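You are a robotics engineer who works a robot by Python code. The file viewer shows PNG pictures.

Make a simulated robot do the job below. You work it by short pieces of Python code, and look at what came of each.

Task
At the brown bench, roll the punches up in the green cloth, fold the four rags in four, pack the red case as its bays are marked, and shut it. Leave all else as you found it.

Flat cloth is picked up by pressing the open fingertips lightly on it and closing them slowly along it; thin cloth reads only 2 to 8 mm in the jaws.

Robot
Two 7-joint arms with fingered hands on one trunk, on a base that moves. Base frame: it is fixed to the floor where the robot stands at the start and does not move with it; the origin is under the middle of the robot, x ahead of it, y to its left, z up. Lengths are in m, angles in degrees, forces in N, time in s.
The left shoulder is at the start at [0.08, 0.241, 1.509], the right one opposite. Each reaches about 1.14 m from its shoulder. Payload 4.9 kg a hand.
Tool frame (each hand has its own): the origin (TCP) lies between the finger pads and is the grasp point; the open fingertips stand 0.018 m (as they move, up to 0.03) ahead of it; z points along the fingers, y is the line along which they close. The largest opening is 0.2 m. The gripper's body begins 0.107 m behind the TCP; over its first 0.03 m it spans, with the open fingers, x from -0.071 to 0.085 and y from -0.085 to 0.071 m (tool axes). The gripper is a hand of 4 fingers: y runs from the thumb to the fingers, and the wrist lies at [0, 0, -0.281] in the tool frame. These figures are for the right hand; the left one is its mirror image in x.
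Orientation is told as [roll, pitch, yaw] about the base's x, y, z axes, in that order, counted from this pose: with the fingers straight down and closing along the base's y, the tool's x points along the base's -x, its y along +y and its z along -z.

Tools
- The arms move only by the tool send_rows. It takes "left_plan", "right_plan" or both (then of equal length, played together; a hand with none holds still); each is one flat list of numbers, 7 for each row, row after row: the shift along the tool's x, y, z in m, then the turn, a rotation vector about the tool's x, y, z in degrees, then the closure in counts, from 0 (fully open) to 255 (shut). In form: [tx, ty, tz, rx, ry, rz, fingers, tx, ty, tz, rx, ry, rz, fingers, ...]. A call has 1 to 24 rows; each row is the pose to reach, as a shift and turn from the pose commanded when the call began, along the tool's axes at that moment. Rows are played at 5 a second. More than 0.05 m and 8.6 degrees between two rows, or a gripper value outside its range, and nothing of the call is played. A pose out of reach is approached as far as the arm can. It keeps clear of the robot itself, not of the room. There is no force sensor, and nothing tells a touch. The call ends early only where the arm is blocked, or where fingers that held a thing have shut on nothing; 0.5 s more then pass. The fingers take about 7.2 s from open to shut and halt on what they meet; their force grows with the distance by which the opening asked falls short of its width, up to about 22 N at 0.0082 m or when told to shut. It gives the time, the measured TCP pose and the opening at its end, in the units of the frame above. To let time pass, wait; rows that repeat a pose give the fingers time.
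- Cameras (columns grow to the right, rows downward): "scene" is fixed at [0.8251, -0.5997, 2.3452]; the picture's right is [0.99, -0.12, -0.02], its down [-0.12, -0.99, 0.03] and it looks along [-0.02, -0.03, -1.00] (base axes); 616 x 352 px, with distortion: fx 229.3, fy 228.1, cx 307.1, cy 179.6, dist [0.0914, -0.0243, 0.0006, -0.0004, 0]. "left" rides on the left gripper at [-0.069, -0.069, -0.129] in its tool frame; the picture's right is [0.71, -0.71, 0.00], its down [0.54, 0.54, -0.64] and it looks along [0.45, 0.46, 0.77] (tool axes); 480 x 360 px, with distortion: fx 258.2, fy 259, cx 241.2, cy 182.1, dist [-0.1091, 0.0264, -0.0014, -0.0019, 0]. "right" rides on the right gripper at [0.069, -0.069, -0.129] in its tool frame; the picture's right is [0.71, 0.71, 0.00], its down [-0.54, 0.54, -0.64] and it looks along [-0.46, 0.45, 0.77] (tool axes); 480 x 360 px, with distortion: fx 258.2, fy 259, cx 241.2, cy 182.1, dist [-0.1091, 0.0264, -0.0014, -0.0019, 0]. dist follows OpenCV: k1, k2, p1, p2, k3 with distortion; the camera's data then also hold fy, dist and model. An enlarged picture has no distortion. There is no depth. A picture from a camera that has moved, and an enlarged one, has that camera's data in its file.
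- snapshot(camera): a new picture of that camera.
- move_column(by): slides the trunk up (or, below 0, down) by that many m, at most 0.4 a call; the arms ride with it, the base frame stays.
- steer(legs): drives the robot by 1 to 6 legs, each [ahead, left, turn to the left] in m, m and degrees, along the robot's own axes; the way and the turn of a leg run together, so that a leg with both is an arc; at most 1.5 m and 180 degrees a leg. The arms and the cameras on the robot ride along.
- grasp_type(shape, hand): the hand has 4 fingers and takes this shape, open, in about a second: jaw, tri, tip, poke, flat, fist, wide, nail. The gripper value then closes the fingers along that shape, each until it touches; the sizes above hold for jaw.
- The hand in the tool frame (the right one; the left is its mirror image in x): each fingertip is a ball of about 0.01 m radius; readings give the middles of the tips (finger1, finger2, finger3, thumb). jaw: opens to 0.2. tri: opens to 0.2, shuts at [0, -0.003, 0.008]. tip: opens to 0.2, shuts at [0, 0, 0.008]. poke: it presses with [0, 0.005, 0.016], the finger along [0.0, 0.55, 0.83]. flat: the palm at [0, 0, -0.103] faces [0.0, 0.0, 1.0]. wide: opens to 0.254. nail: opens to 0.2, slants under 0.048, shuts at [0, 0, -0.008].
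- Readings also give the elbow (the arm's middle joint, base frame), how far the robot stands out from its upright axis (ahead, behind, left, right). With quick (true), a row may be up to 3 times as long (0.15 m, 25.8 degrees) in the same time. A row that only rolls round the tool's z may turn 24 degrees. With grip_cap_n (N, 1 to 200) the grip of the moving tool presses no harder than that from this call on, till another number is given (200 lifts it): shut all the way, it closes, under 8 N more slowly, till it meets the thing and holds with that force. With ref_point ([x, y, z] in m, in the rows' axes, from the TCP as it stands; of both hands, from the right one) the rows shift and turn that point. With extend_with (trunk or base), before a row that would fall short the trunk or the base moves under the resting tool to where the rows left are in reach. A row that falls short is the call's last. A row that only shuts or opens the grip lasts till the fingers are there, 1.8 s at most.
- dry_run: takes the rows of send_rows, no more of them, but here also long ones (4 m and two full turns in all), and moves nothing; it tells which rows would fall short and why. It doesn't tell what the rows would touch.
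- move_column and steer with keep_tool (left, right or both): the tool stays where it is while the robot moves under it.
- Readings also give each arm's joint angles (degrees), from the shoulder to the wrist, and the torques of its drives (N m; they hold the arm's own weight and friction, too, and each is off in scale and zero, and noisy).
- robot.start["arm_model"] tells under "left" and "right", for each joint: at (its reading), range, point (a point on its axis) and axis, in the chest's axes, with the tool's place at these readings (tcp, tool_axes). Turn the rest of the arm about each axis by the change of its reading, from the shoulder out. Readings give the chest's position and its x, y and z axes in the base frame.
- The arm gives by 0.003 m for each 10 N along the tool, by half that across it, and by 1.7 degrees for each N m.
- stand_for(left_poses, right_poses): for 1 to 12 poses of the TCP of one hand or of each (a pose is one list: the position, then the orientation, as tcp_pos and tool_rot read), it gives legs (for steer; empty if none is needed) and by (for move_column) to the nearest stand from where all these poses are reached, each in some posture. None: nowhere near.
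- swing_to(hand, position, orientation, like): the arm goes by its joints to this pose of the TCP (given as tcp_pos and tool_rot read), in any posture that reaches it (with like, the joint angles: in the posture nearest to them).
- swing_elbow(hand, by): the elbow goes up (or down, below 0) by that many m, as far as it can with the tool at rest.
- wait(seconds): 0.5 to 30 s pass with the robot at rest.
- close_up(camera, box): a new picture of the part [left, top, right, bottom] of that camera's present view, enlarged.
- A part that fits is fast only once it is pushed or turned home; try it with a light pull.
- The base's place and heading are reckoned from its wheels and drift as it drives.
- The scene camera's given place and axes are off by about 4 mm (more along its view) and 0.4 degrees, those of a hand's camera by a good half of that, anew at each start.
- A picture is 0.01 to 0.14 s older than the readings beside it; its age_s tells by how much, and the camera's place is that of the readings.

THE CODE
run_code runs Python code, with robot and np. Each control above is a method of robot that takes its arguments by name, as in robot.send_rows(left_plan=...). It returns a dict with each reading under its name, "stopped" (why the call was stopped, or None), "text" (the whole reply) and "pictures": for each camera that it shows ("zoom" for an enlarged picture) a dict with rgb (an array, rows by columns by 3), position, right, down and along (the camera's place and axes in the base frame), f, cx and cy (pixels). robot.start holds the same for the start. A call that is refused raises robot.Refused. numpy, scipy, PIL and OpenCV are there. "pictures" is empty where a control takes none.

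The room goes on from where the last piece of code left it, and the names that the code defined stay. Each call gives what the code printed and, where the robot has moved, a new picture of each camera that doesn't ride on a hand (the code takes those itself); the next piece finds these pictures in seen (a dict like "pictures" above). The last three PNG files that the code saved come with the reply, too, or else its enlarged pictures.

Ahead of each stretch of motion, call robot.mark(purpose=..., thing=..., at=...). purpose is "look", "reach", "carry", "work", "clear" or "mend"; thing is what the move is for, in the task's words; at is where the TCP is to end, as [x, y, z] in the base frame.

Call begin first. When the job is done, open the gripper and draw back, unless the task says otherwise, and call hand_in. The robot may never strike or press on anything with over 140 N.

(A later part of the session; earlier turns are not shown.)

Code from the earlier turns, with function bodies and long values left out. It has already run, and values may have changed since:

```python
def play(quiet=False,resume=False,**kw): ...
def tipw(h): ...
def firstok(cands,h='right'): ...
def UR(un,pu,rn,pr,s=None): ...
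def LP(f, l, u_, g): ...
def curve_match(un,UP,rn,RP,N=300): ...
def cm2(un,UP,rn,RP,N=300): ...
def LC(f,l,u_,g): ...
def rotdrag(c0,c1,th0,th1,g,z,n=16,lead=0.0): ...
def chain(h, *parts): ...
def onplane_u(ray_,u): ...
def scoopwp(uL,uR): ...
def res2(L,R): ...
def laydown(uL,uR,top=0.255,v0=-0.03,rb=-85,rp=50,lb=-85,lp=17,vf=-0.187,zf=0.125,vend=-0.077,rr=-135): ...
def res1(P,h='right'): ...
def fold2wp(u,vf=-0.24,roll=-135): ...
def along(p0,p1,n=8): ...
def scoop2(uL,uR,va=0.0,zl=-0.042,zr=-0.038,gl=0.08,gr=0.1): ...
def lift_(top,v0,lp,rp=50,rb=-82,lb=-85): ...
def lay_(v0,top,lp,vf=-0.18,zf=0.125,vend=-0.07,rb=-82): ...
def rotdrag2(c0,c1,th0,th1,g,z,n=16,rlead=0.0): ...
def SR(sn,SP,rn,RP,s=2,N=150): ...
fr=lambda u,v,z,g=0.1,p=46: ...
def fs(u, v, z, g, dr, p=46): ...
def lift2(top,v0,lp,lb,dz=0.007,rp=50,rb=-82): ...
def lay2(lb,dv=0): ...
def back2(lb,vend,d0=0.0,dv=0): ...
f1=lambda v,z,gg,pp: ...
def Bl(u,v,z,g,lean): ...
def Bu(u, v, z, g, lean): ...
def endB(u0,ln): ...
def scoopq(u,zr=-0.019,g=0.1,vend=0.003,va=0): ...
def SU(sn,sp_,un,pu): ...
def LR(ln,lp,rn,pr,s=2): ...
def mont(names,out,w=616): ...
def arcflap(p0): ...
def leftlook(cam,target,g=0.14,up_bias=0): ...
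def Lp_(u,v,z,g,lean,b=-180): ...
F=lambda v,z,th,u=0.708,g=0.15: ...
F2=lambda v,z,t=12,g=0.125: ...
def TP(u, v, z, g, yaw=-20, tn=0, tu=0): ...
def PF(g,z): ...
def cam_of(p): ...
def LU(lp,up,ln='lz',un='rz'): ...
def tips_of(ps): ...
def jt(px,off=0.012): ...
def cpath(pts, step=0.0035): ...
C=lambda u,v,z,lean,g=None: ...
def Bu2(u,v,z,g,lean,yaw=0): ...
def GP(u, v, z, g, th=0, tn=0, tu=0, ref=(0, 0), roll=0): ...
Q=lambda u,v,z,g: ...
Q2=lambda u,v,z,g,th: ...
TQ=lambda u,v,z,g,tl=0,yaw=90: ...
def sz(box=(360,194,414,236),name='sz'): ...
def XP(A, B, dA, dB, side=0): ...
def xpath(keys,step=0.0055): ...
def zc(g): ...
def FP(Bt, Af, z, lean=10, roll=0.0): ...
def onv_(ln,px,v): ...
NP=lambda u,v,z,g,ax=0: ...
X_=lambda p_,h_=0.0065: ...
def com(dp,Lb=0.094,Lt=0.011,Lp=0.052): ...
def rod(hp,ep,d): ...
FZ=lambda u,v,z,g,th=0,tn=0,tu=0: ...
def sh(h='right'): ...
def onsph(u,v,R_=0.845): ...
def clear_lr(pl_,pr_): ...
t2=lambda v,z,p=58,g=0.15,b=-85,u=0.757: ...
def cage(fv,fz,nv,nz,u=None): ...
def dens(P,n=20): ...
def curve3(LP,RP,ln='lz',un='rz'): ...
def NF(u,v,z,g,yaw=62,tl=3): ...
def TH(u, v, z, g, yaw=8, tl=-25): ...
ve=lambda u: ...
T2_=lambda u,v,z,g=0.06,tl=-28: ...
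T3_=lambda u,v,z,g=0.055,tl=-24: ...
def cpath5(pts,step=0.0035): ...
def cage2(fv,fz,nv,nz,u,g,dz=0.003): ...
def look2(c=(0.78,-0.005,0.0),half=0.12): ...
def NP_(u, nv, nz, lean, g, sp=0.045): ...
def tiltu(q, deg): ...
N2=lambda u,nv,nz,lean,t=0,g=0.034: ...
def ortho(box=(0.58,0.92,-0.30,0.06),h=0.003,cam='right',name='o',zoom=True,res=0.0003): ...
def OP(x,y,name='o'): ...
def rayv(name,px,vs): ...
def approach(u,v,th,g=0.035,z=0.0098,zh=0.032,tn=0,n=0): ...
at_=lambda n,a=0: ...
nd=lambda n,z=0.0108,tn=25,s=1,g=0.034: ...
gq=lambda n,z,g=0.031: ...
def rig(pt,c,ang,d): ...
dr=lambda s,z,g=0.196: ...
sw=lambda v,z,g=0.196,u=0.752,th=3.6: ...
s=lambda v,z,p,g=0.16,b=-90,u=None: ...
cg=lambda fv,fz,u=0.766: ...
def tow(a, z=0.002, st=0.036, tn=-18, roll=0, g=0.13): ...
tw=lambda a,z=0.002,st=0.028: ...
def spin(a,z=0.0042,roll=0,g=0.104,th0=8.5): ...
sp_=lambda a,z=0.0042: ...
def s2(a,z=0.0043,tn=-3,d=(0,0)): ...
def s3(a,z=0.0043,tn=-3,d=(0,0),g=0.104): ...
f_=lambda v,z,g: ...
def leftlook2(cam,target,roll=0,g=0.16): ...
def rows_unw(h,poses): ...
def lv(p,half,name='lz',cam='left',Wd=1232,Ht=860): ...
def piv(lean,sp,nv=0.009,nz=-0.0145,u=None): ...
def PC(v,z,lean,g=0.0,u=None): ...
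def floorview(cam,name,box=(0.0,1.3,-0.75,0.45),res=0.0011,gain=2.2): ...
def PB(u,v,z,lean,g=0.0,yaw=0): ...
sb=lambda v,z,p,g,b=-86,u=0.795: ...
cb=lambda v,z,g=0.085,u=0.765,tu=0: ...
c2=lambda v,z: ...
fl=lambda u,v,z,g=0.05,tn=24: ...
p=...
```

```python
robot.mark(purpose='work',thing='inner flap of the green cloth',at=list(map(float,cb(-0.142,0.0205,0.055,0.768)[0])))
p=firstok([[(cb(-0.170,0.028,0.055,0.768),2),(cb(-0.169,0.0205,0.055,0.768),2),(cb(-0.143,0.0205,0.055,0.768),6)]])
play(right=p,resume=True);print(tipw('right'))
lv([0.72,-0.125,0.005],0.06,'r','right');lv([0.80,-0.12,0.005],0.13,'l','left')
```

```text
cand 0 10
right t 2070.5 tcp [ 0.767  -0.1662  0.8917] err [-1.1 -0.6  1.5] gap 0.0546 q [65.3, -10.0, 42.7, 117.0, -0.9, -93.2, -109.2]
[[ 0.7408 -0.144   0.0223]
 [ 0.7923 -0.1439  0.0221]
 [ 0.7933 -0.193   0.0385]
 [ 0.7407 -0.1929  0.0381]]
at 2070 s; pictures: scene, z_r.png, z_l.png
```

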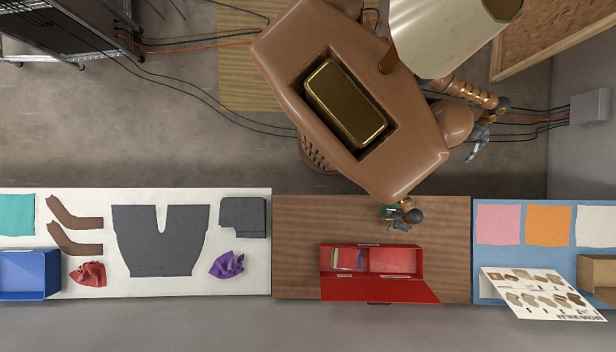

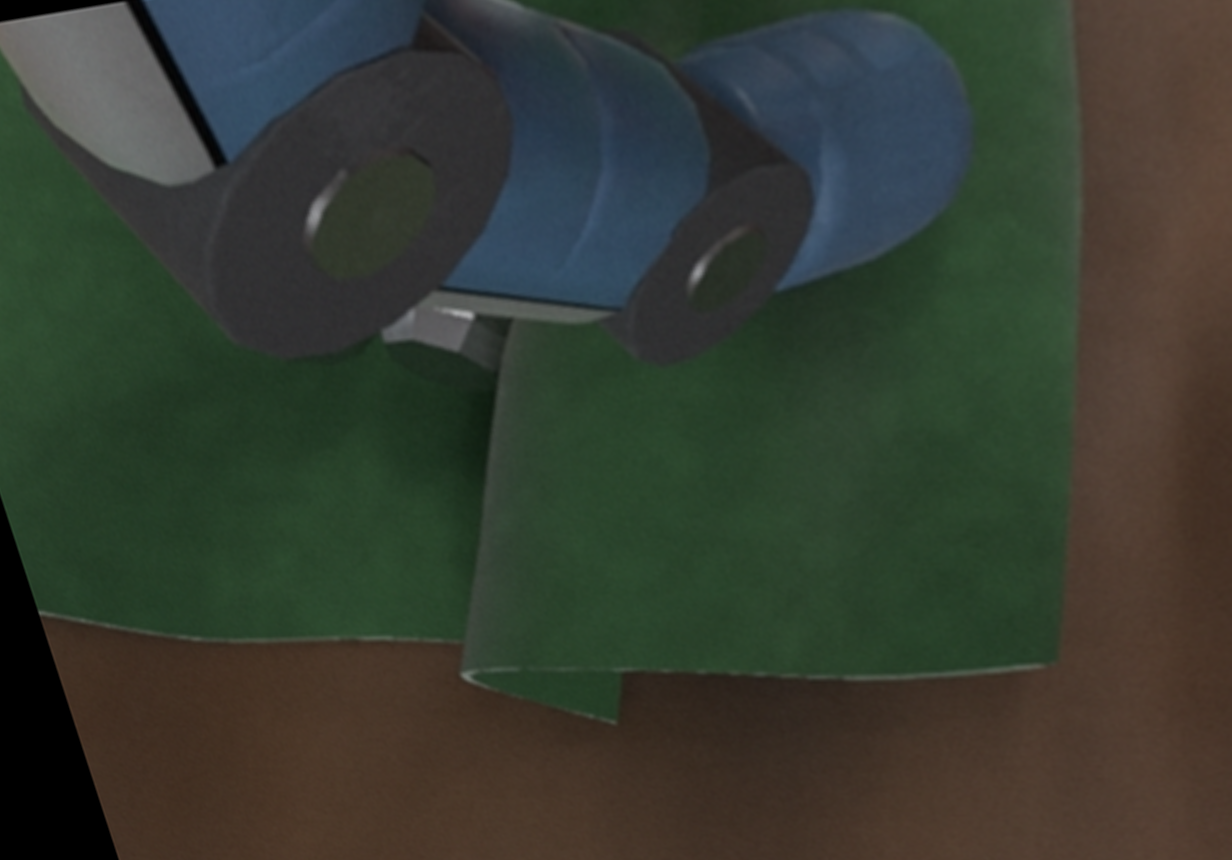

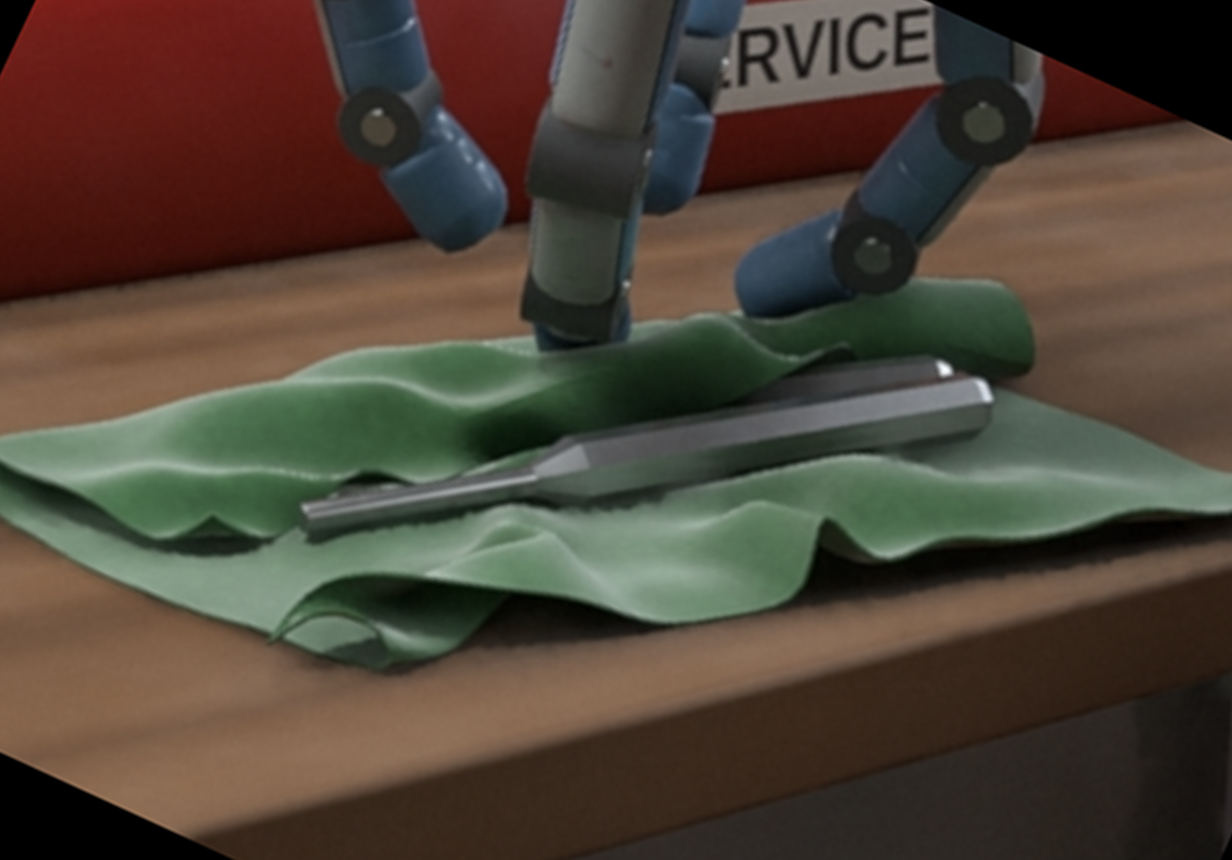

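```python
robot.mark(purpose='reach',thing='inner flap of the green cloth',at=list(map(float,GP(0.762,-0.133,0.021,0.045)[0])))
p=firstok([[(cb(-0.143,0.036,0.055,0.768),2),(GP(0.763,-0.134,0.038,0.048,0,3),4)]])
play(right=p,resume=True);print(tipw('right'))
lv([0.745,-0.13,0.01],0.06,'r','right');lv([0.79,-0.13,0.01],0.11,'l','left');ortho((0.66,0.96,-0.22,0.02),0.014,'right','o')
```

```text
cand 0 6
right t 2072.2 tcp [ 0.7626 -0.1338  0.9009] err [-0.4 -0.2  0.9] gap 0.0486 q [67.1, -2.5, 47.6, 114.9, 1.2, -110.0, -116.8]
[[ 0.7392 -0.111   0.037 ]
 [ 0.7855 -0.1106  0.037 ]
 [ 0.7862 -0.1571  0.0421]
 [ 0.7388 -0.158   0.04  ]]
at 2072 s; pictures: scene, z_r.png, z_l.png, z_o.png
```

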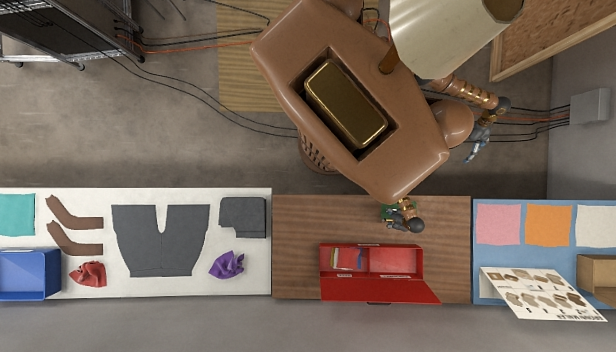

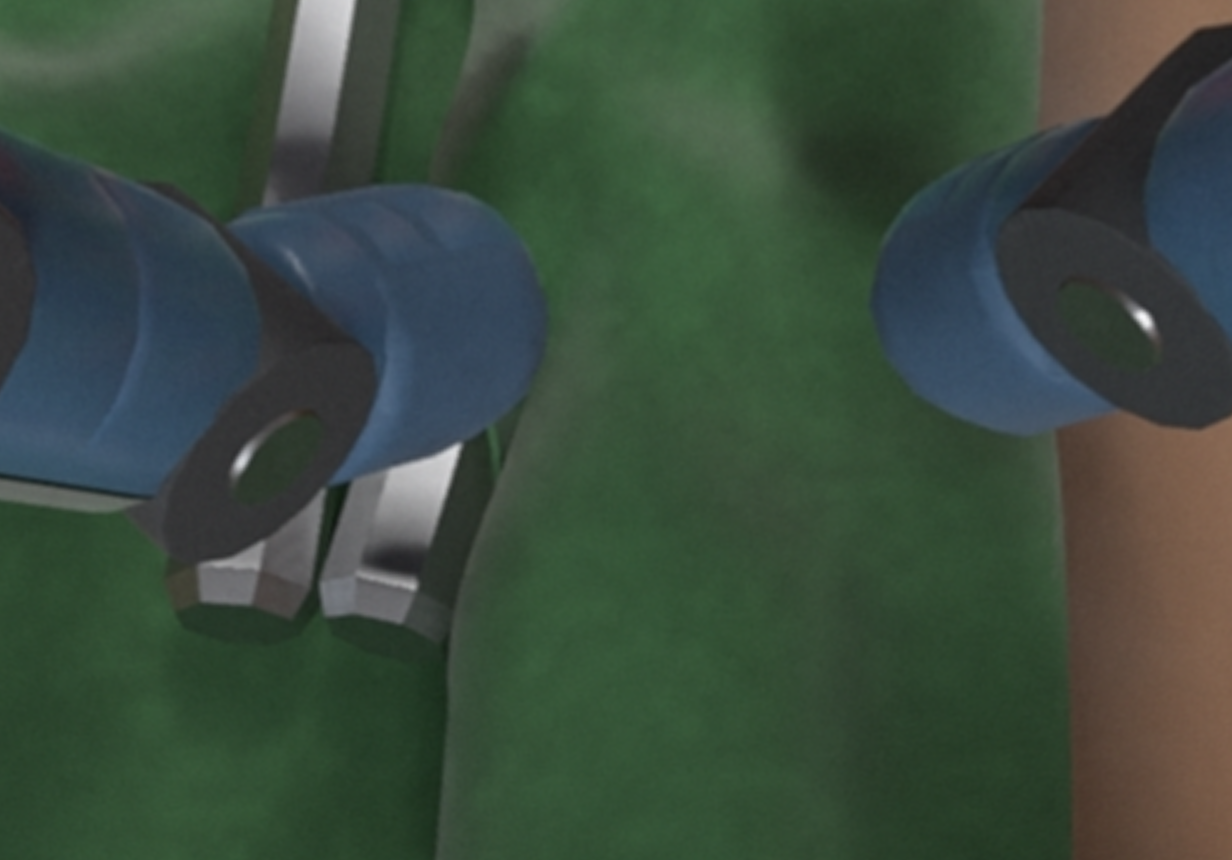

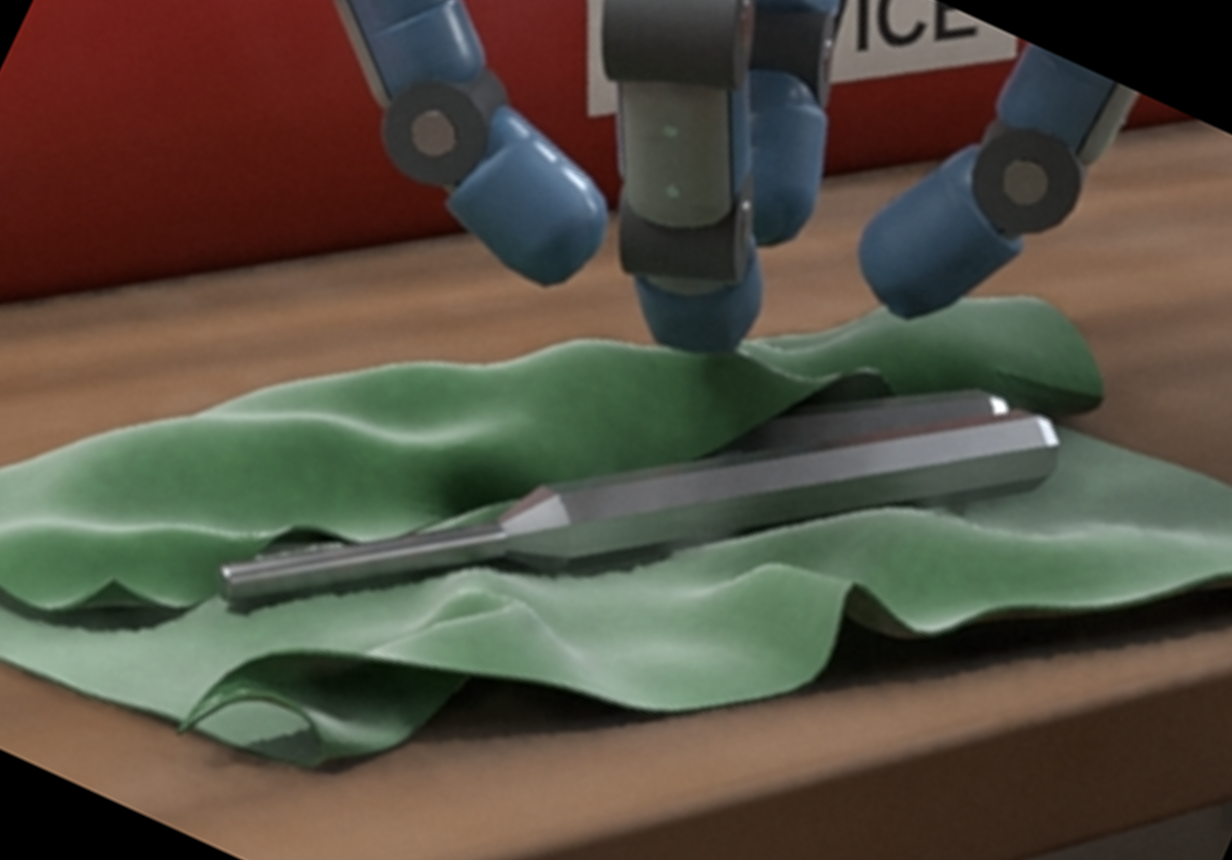

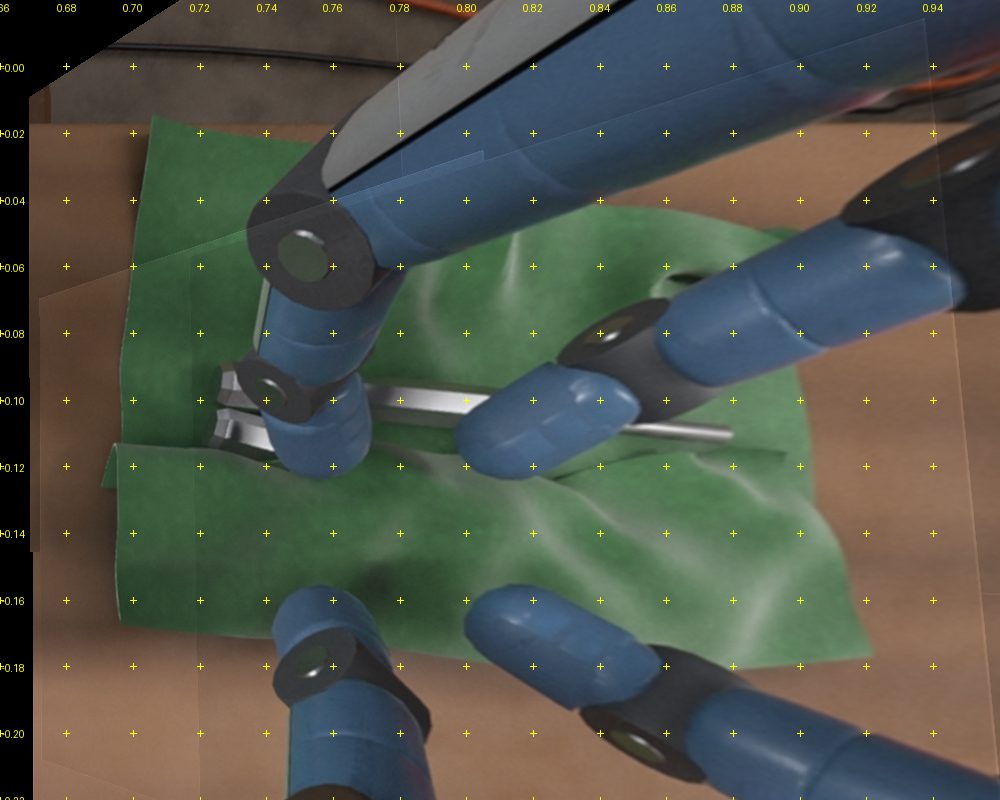

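```python
robot.mark(purpose='work',thing='inner flap of the green cloth',at=list(map(float,GP(0.762,-0.122,0.021,0.0)[0])))
p=firstok([[(GP(0.762,-0.128,0.028,0.048,0,2),2),(GP(0.762,-0.128,0.0212,0.048,0,1),2),(GP(0.762,-0.122,0.0208,0.010,0,1),8)]])
play(right=p,resume=True,grip_cap_n=16,quiet=True);print(tipw('right'))
play(right=[GP(0.762,-0.122,0.0215,0.0,0,1)]*2,resume=True);print(tipw('right'))
lv([0.745,-0.13,0.01],0.06,'r','right');lv([0.79,-0.13,0.01],0.11,'l','left')
```

```text
cand 0 12
[[ 0.7534 -0.1132  0.026 ]
 [ 0.7686 -0.1136  0.0259]
 [ 0.7664 -0.132   0.0271]
 [ 0.7509 -0.1314  0.026 ]]
right t 2077.8 tcp [ 0.7614 -0.122   0.8838] err [-0.6 -0.1  0.3] gap 0.021 q [66.7, -3.8, 47.2, 113.3, 2.8, -109.6, -115.5]
[[ 0.7537 -0.1134  0.0265]
 [ 0.7673 -0.1134  0.0273]
 [ 0.7671 -0.1317  0.027 ]
 [ 0.7521 -0.1307  0.0261]]
at 2078 s; pictures: scene, z_r.png, z_l.png
```

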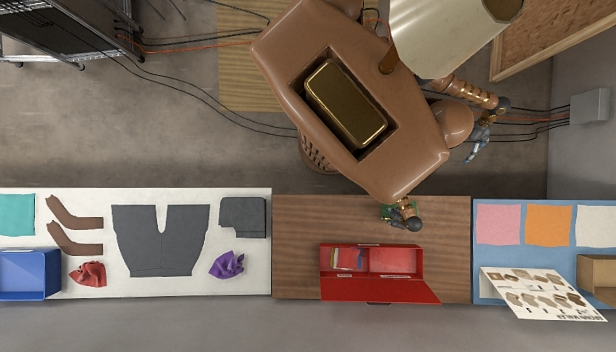

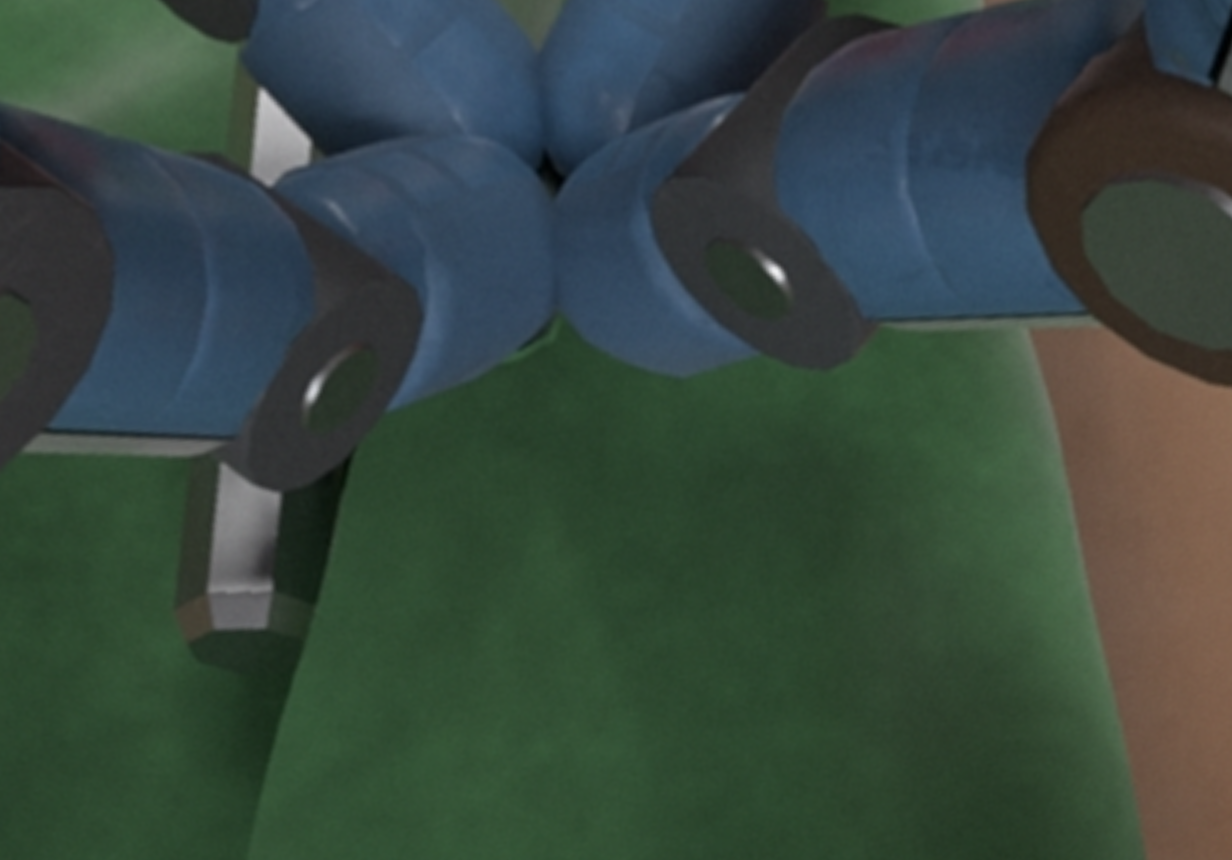

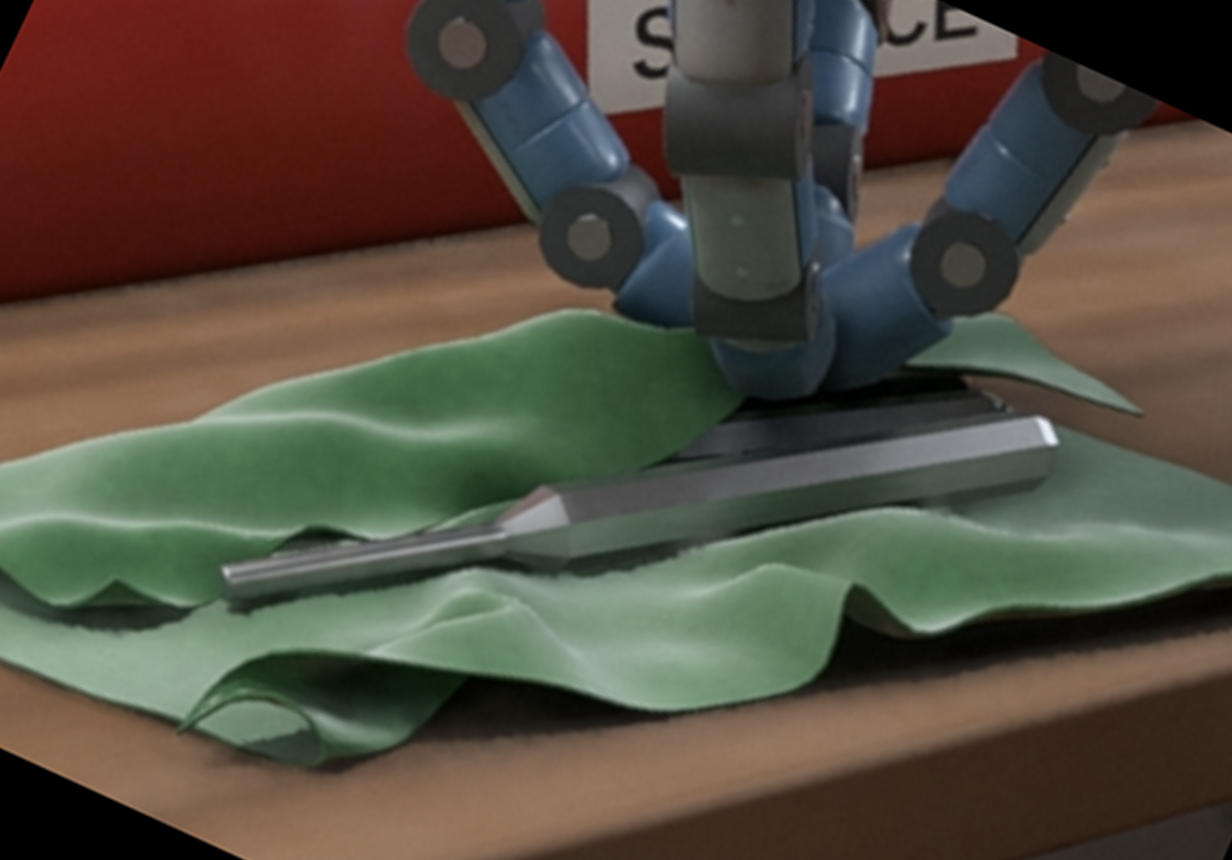

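```python
play(right=[GP(0.762,-0.121,0.027,0.0,0,1),GP(0.762,-0.119,0.034,0.0,0,2)],resume=True);print(tipw('right'))
lv([0.745,-0.12,0.01],0.07,'r','right');lv([0.79,-0.13,0.01],0.11,'l','left')
```

```text
right t 2078.6 tcp [ 0.7612 -0.1185  0.8967] err [-0.8  0.3  0.7] gap 0.0195 q [66.4, -4.6, 46.7, 115.8, 2.9, -110.4, -114.5]
[[ 0.7536 -0.1104  0.0384]
 [ 0.7663 -0.1102  0.0385]
 [ 0.7667 -0.1273  0.0401]
 [ 0.7512 -0.128   0.0385]]
at 2079 s; pictures: scene, z_r.png, z_l.png
```

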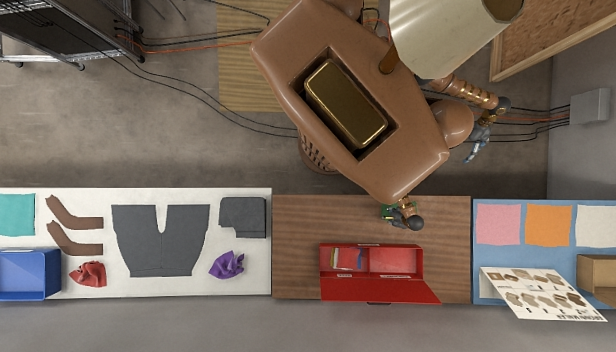

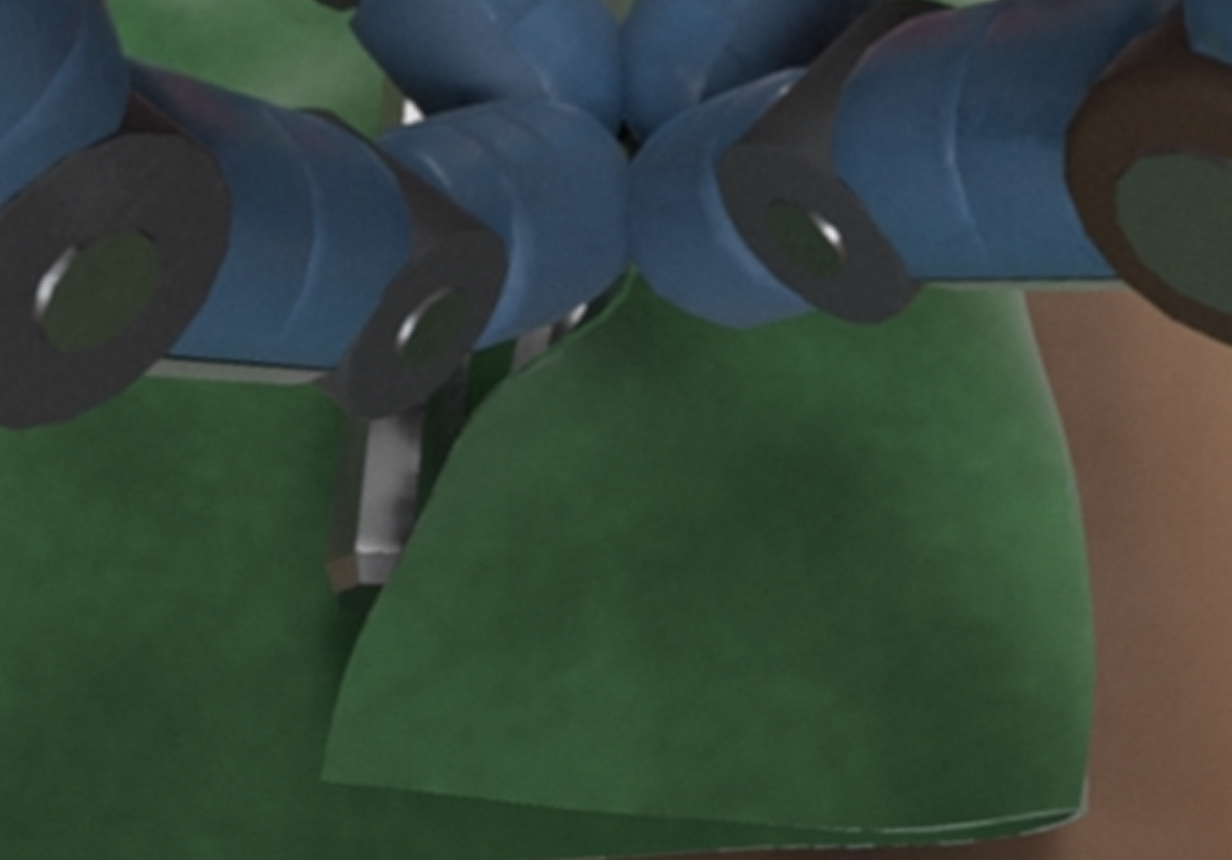

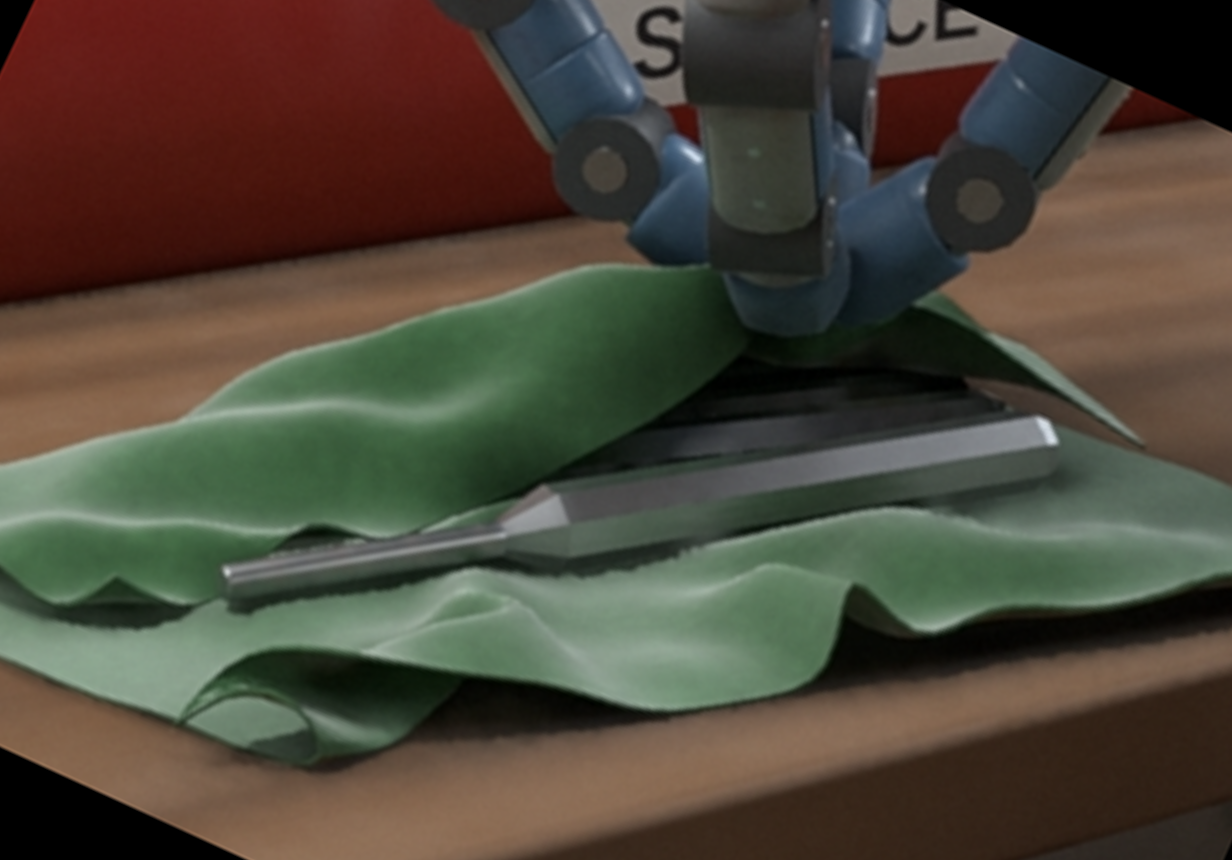

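```python
p=firstok([[(GP(0.763,-0.114,0.047,0.0,0,5),2),(GP(0.763,-0.100,0.050,0.0,0,8),3),(GP(0.763,-0.088,0.043,0.0,0,10),3)]])
play(right=p,resume=True);print(tipw('right'))
lv([0.735,-0.11,0.01],0.08,'r','right');lv([0.79,-0.12,0.01],0.12,'l','left')
```

```text
cand 0 8
right t 2080.5 tcp [ 0.7623 -0.0868  0.905 ] err [-0.7 -0.1  0.1] gap 0.0195 q [64.7, -15.5, 39.3, 124.3, 4.9, -103.4, -103.1]
[[ 0.7547 -0.0793  0.0457]
 [ 0.7675 -0.0792  0.0457]
 [ 0.7677 -0.0958  0.0496]
 [ 0.7522 -0.0967  0.0481]]
at 2081 s; pictures: scene, z_r.png, z_l.png
```

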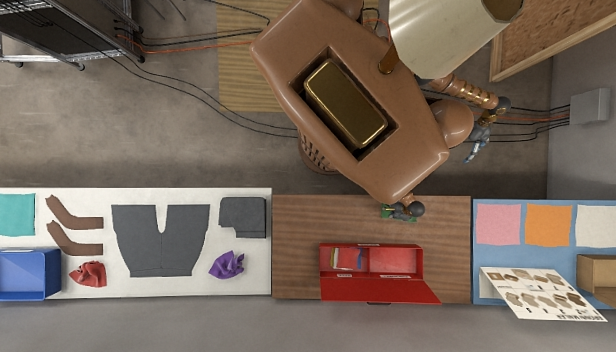

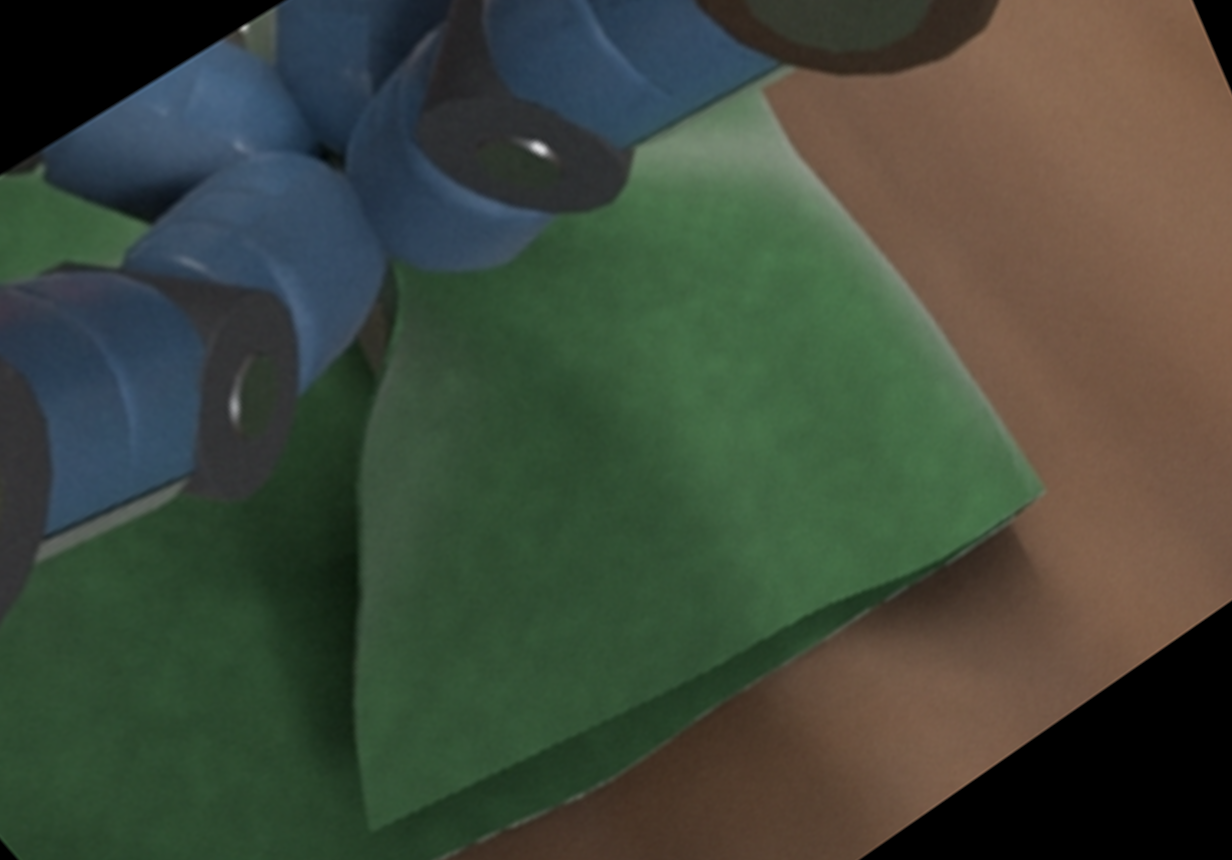

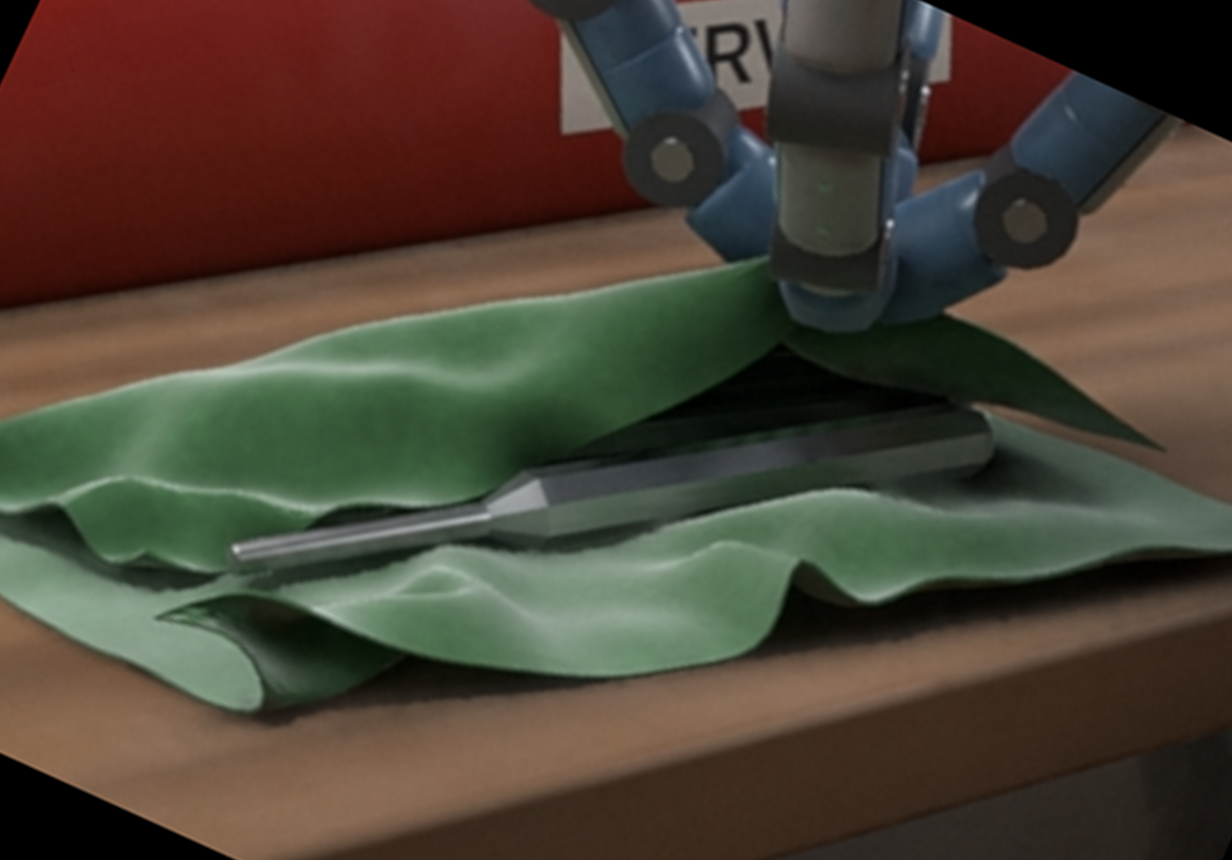

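```python
p=firstok([[(GP(0.762,-0.078,0.036,0.0,0,12),2),(GP(0.762,-0.071,0.022,0.0,0,14),3),(GP(0.762,-0.070,0.016,0.0,0,14),2)]])
play(right=p,resume=True);print(tipw('right'))
lv([0.79,-0.11,0.01],0.12,'l','left');lv([0.735,-0.10,0.01],0.08,'r','right')
```

```text
cand 0 7
right t 2082.2 tcp [ 0.7616 -0.0686  0.8774] err [-0.5 -0.5 -0.4] gap 0.0195 q [67.9, -21.3, 31.3, 124.5, 2.8, -94.6, -98.3]
[[ 0.754  -0.0616  0.0175]
 [ 0.7667 -0.0614  0.0176]
 [ 0.767  -0.0778  0.0227]
 [ 0.7515 -0.0788  0.0212]]
at 2082 s; pictures: scene, z_l.png, z_r.png
```

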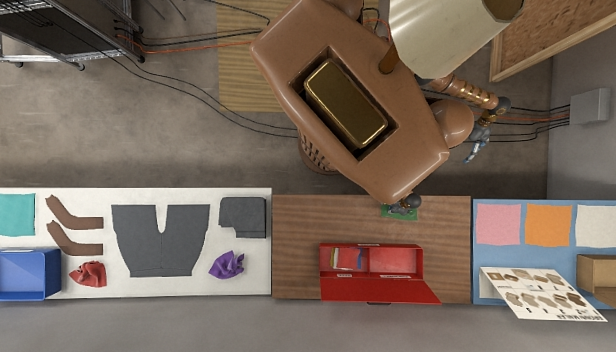

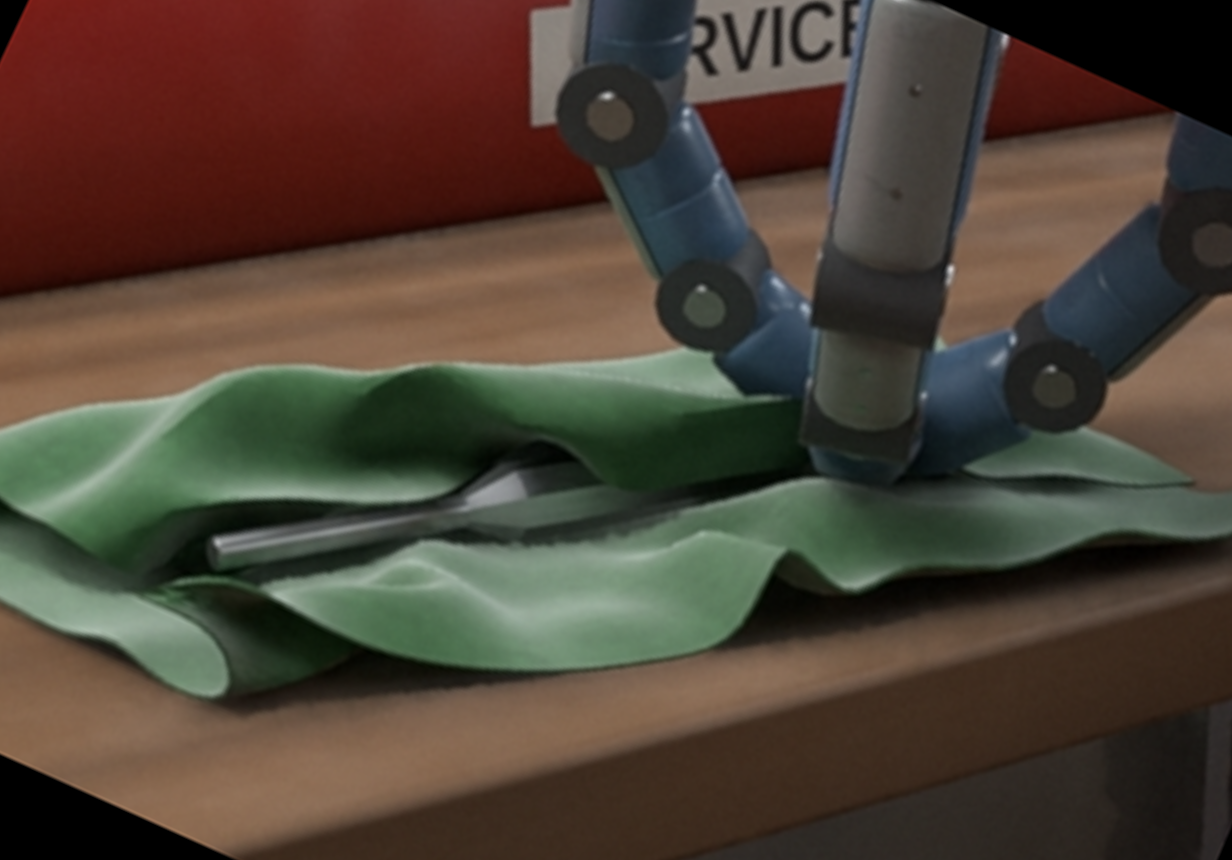

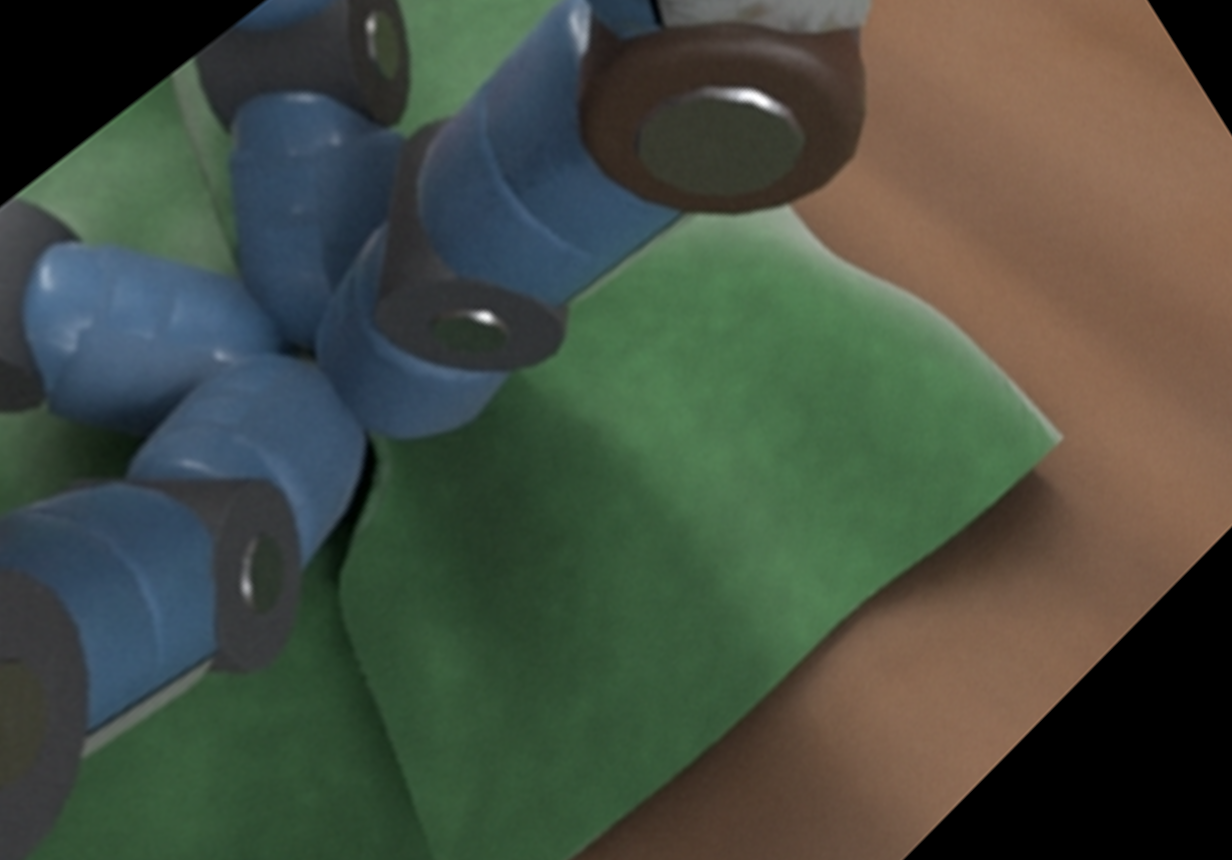

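```python
robot.mark(purpose='clear',thing='inner flap of the green cloth',at=list(map(float,GP(0.77,-0.10,0.07,0.10,0,5)[0])))
play(right=[GP(0.762,-0.070,0.018,0.024,0,14)],resume=True,quiet=True)
p=firstok([[(GP(0.762,-0.068,0.035,0.04,0,14),3),(GP(0.765,-0.095,0.07,0.104,0,8),11)]])
play(right=p,resume=True)
ortho((0.66,0.96,-0.22,0.02),0.008,'right','o');lv([0.80,-0.10,0.01],0.13,'l','left')
```

```text
cand 0 14
right t 2086.4 tcp [ 0.7646 -0.0937  0.932 ] err [-0.4  0.2  0.1] gap 0.1032 q [67.5, -11.0, 40.1, 125.4, 3.9, -109.4, -107.7]
at 2086 s; pictures: scene, z_o.png, z_l.png
```

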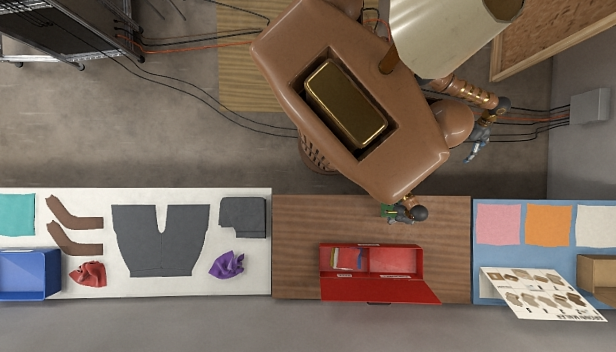

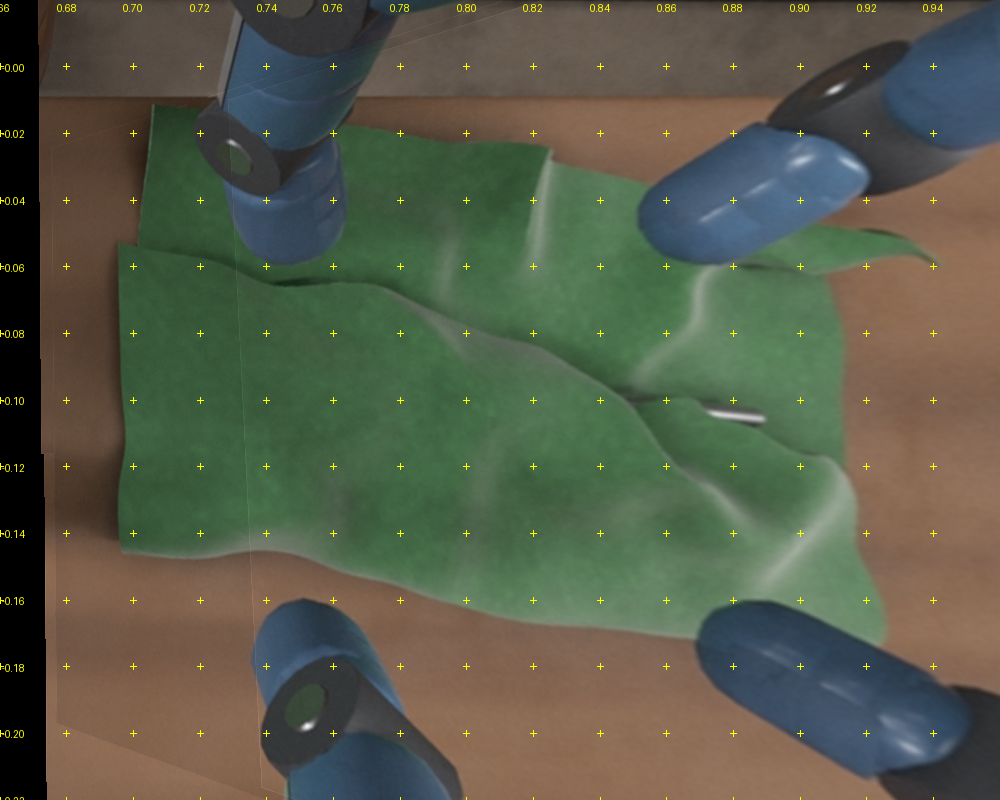

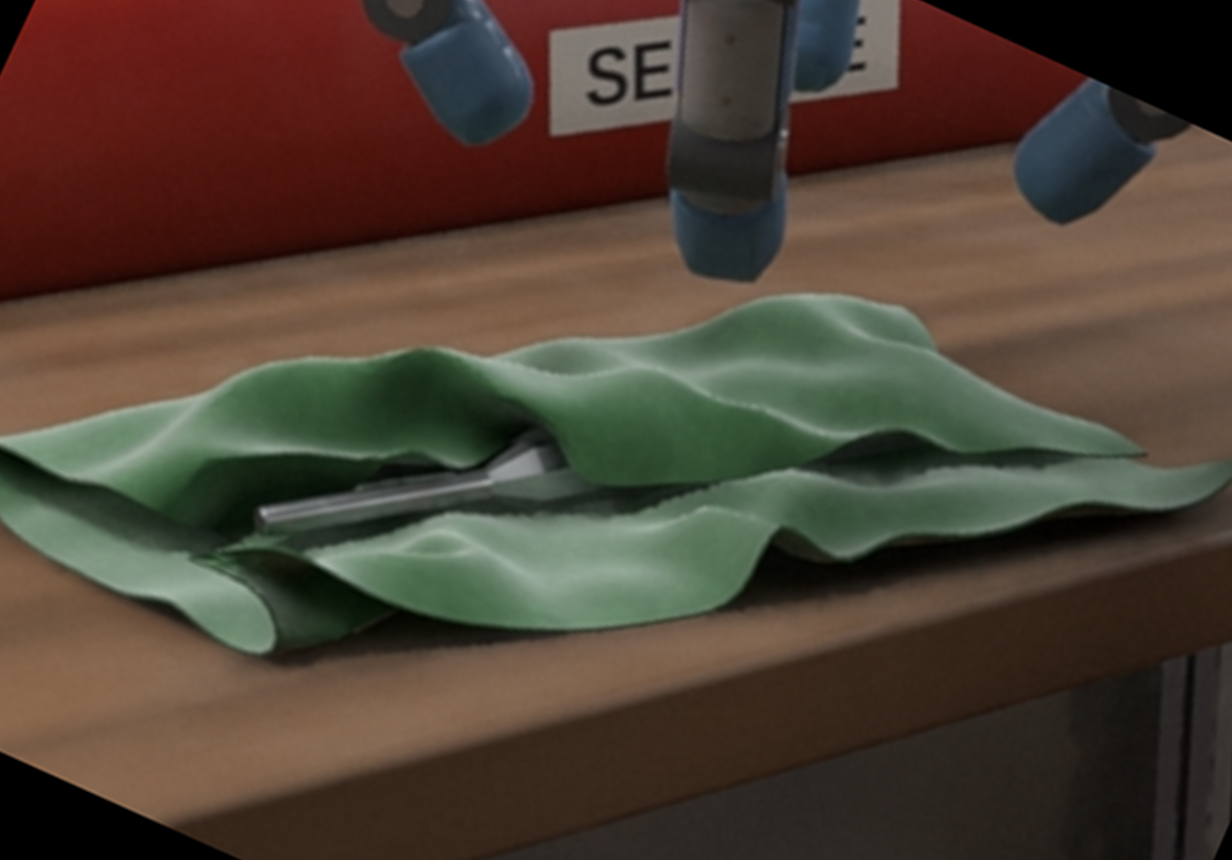

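```python
cb2=lambda v,z,g,u,th=0:GP(u,v,z,g,th,18,0,(0,1),0)
robot.mark(purpose='work',thing='inner flap of the green cloth',at=list(map(float,cb2(-0.118,0.0212,0.045,0.757,-5)[0])))
p=firstok([[(cb2(-0.094,0.035,0.045,0.76,-5),11),(cb2(-0.094,0.0212,0.045,0.759,-5),3),(cb2(-0.119,0.0212,0.045,0.757,-5),5)]])
play(right=p,resume=True,quiet=True);print(tipw('right'))
p=firstok([[(cb2(-0.119,0.036,0.045,0.757,-5),2),(cb2(-0.058,0.04,0.06,0.785,-5),4)]])
play(right=p,resume=True)
ortho((0.66,0.96,-0.22,0.02),0.008,'right','o');lv([0.80,-0.10,0.01],0.13,'l','left')
```

```text
cand 0 19
[[ 0.7331 -0.1174  0.0222]
 [ 0.7782 -0.1212  0.0218]
 [ 0.7751 -0.1642  0.0365]
 [ 0.7289 -0.1596  0.0361]]
cand 0 6
right t 2092.4 tcp [ 0.782  -0.0816  0.9106] err [-0.8  0.5  0.4] gap 0.0606 q [65.6, -18.7, 30.9, 127.1, -2.8, -97.5, -92.3]
at 2092 s; pictures: scene, z_o.png, z_l.png
```

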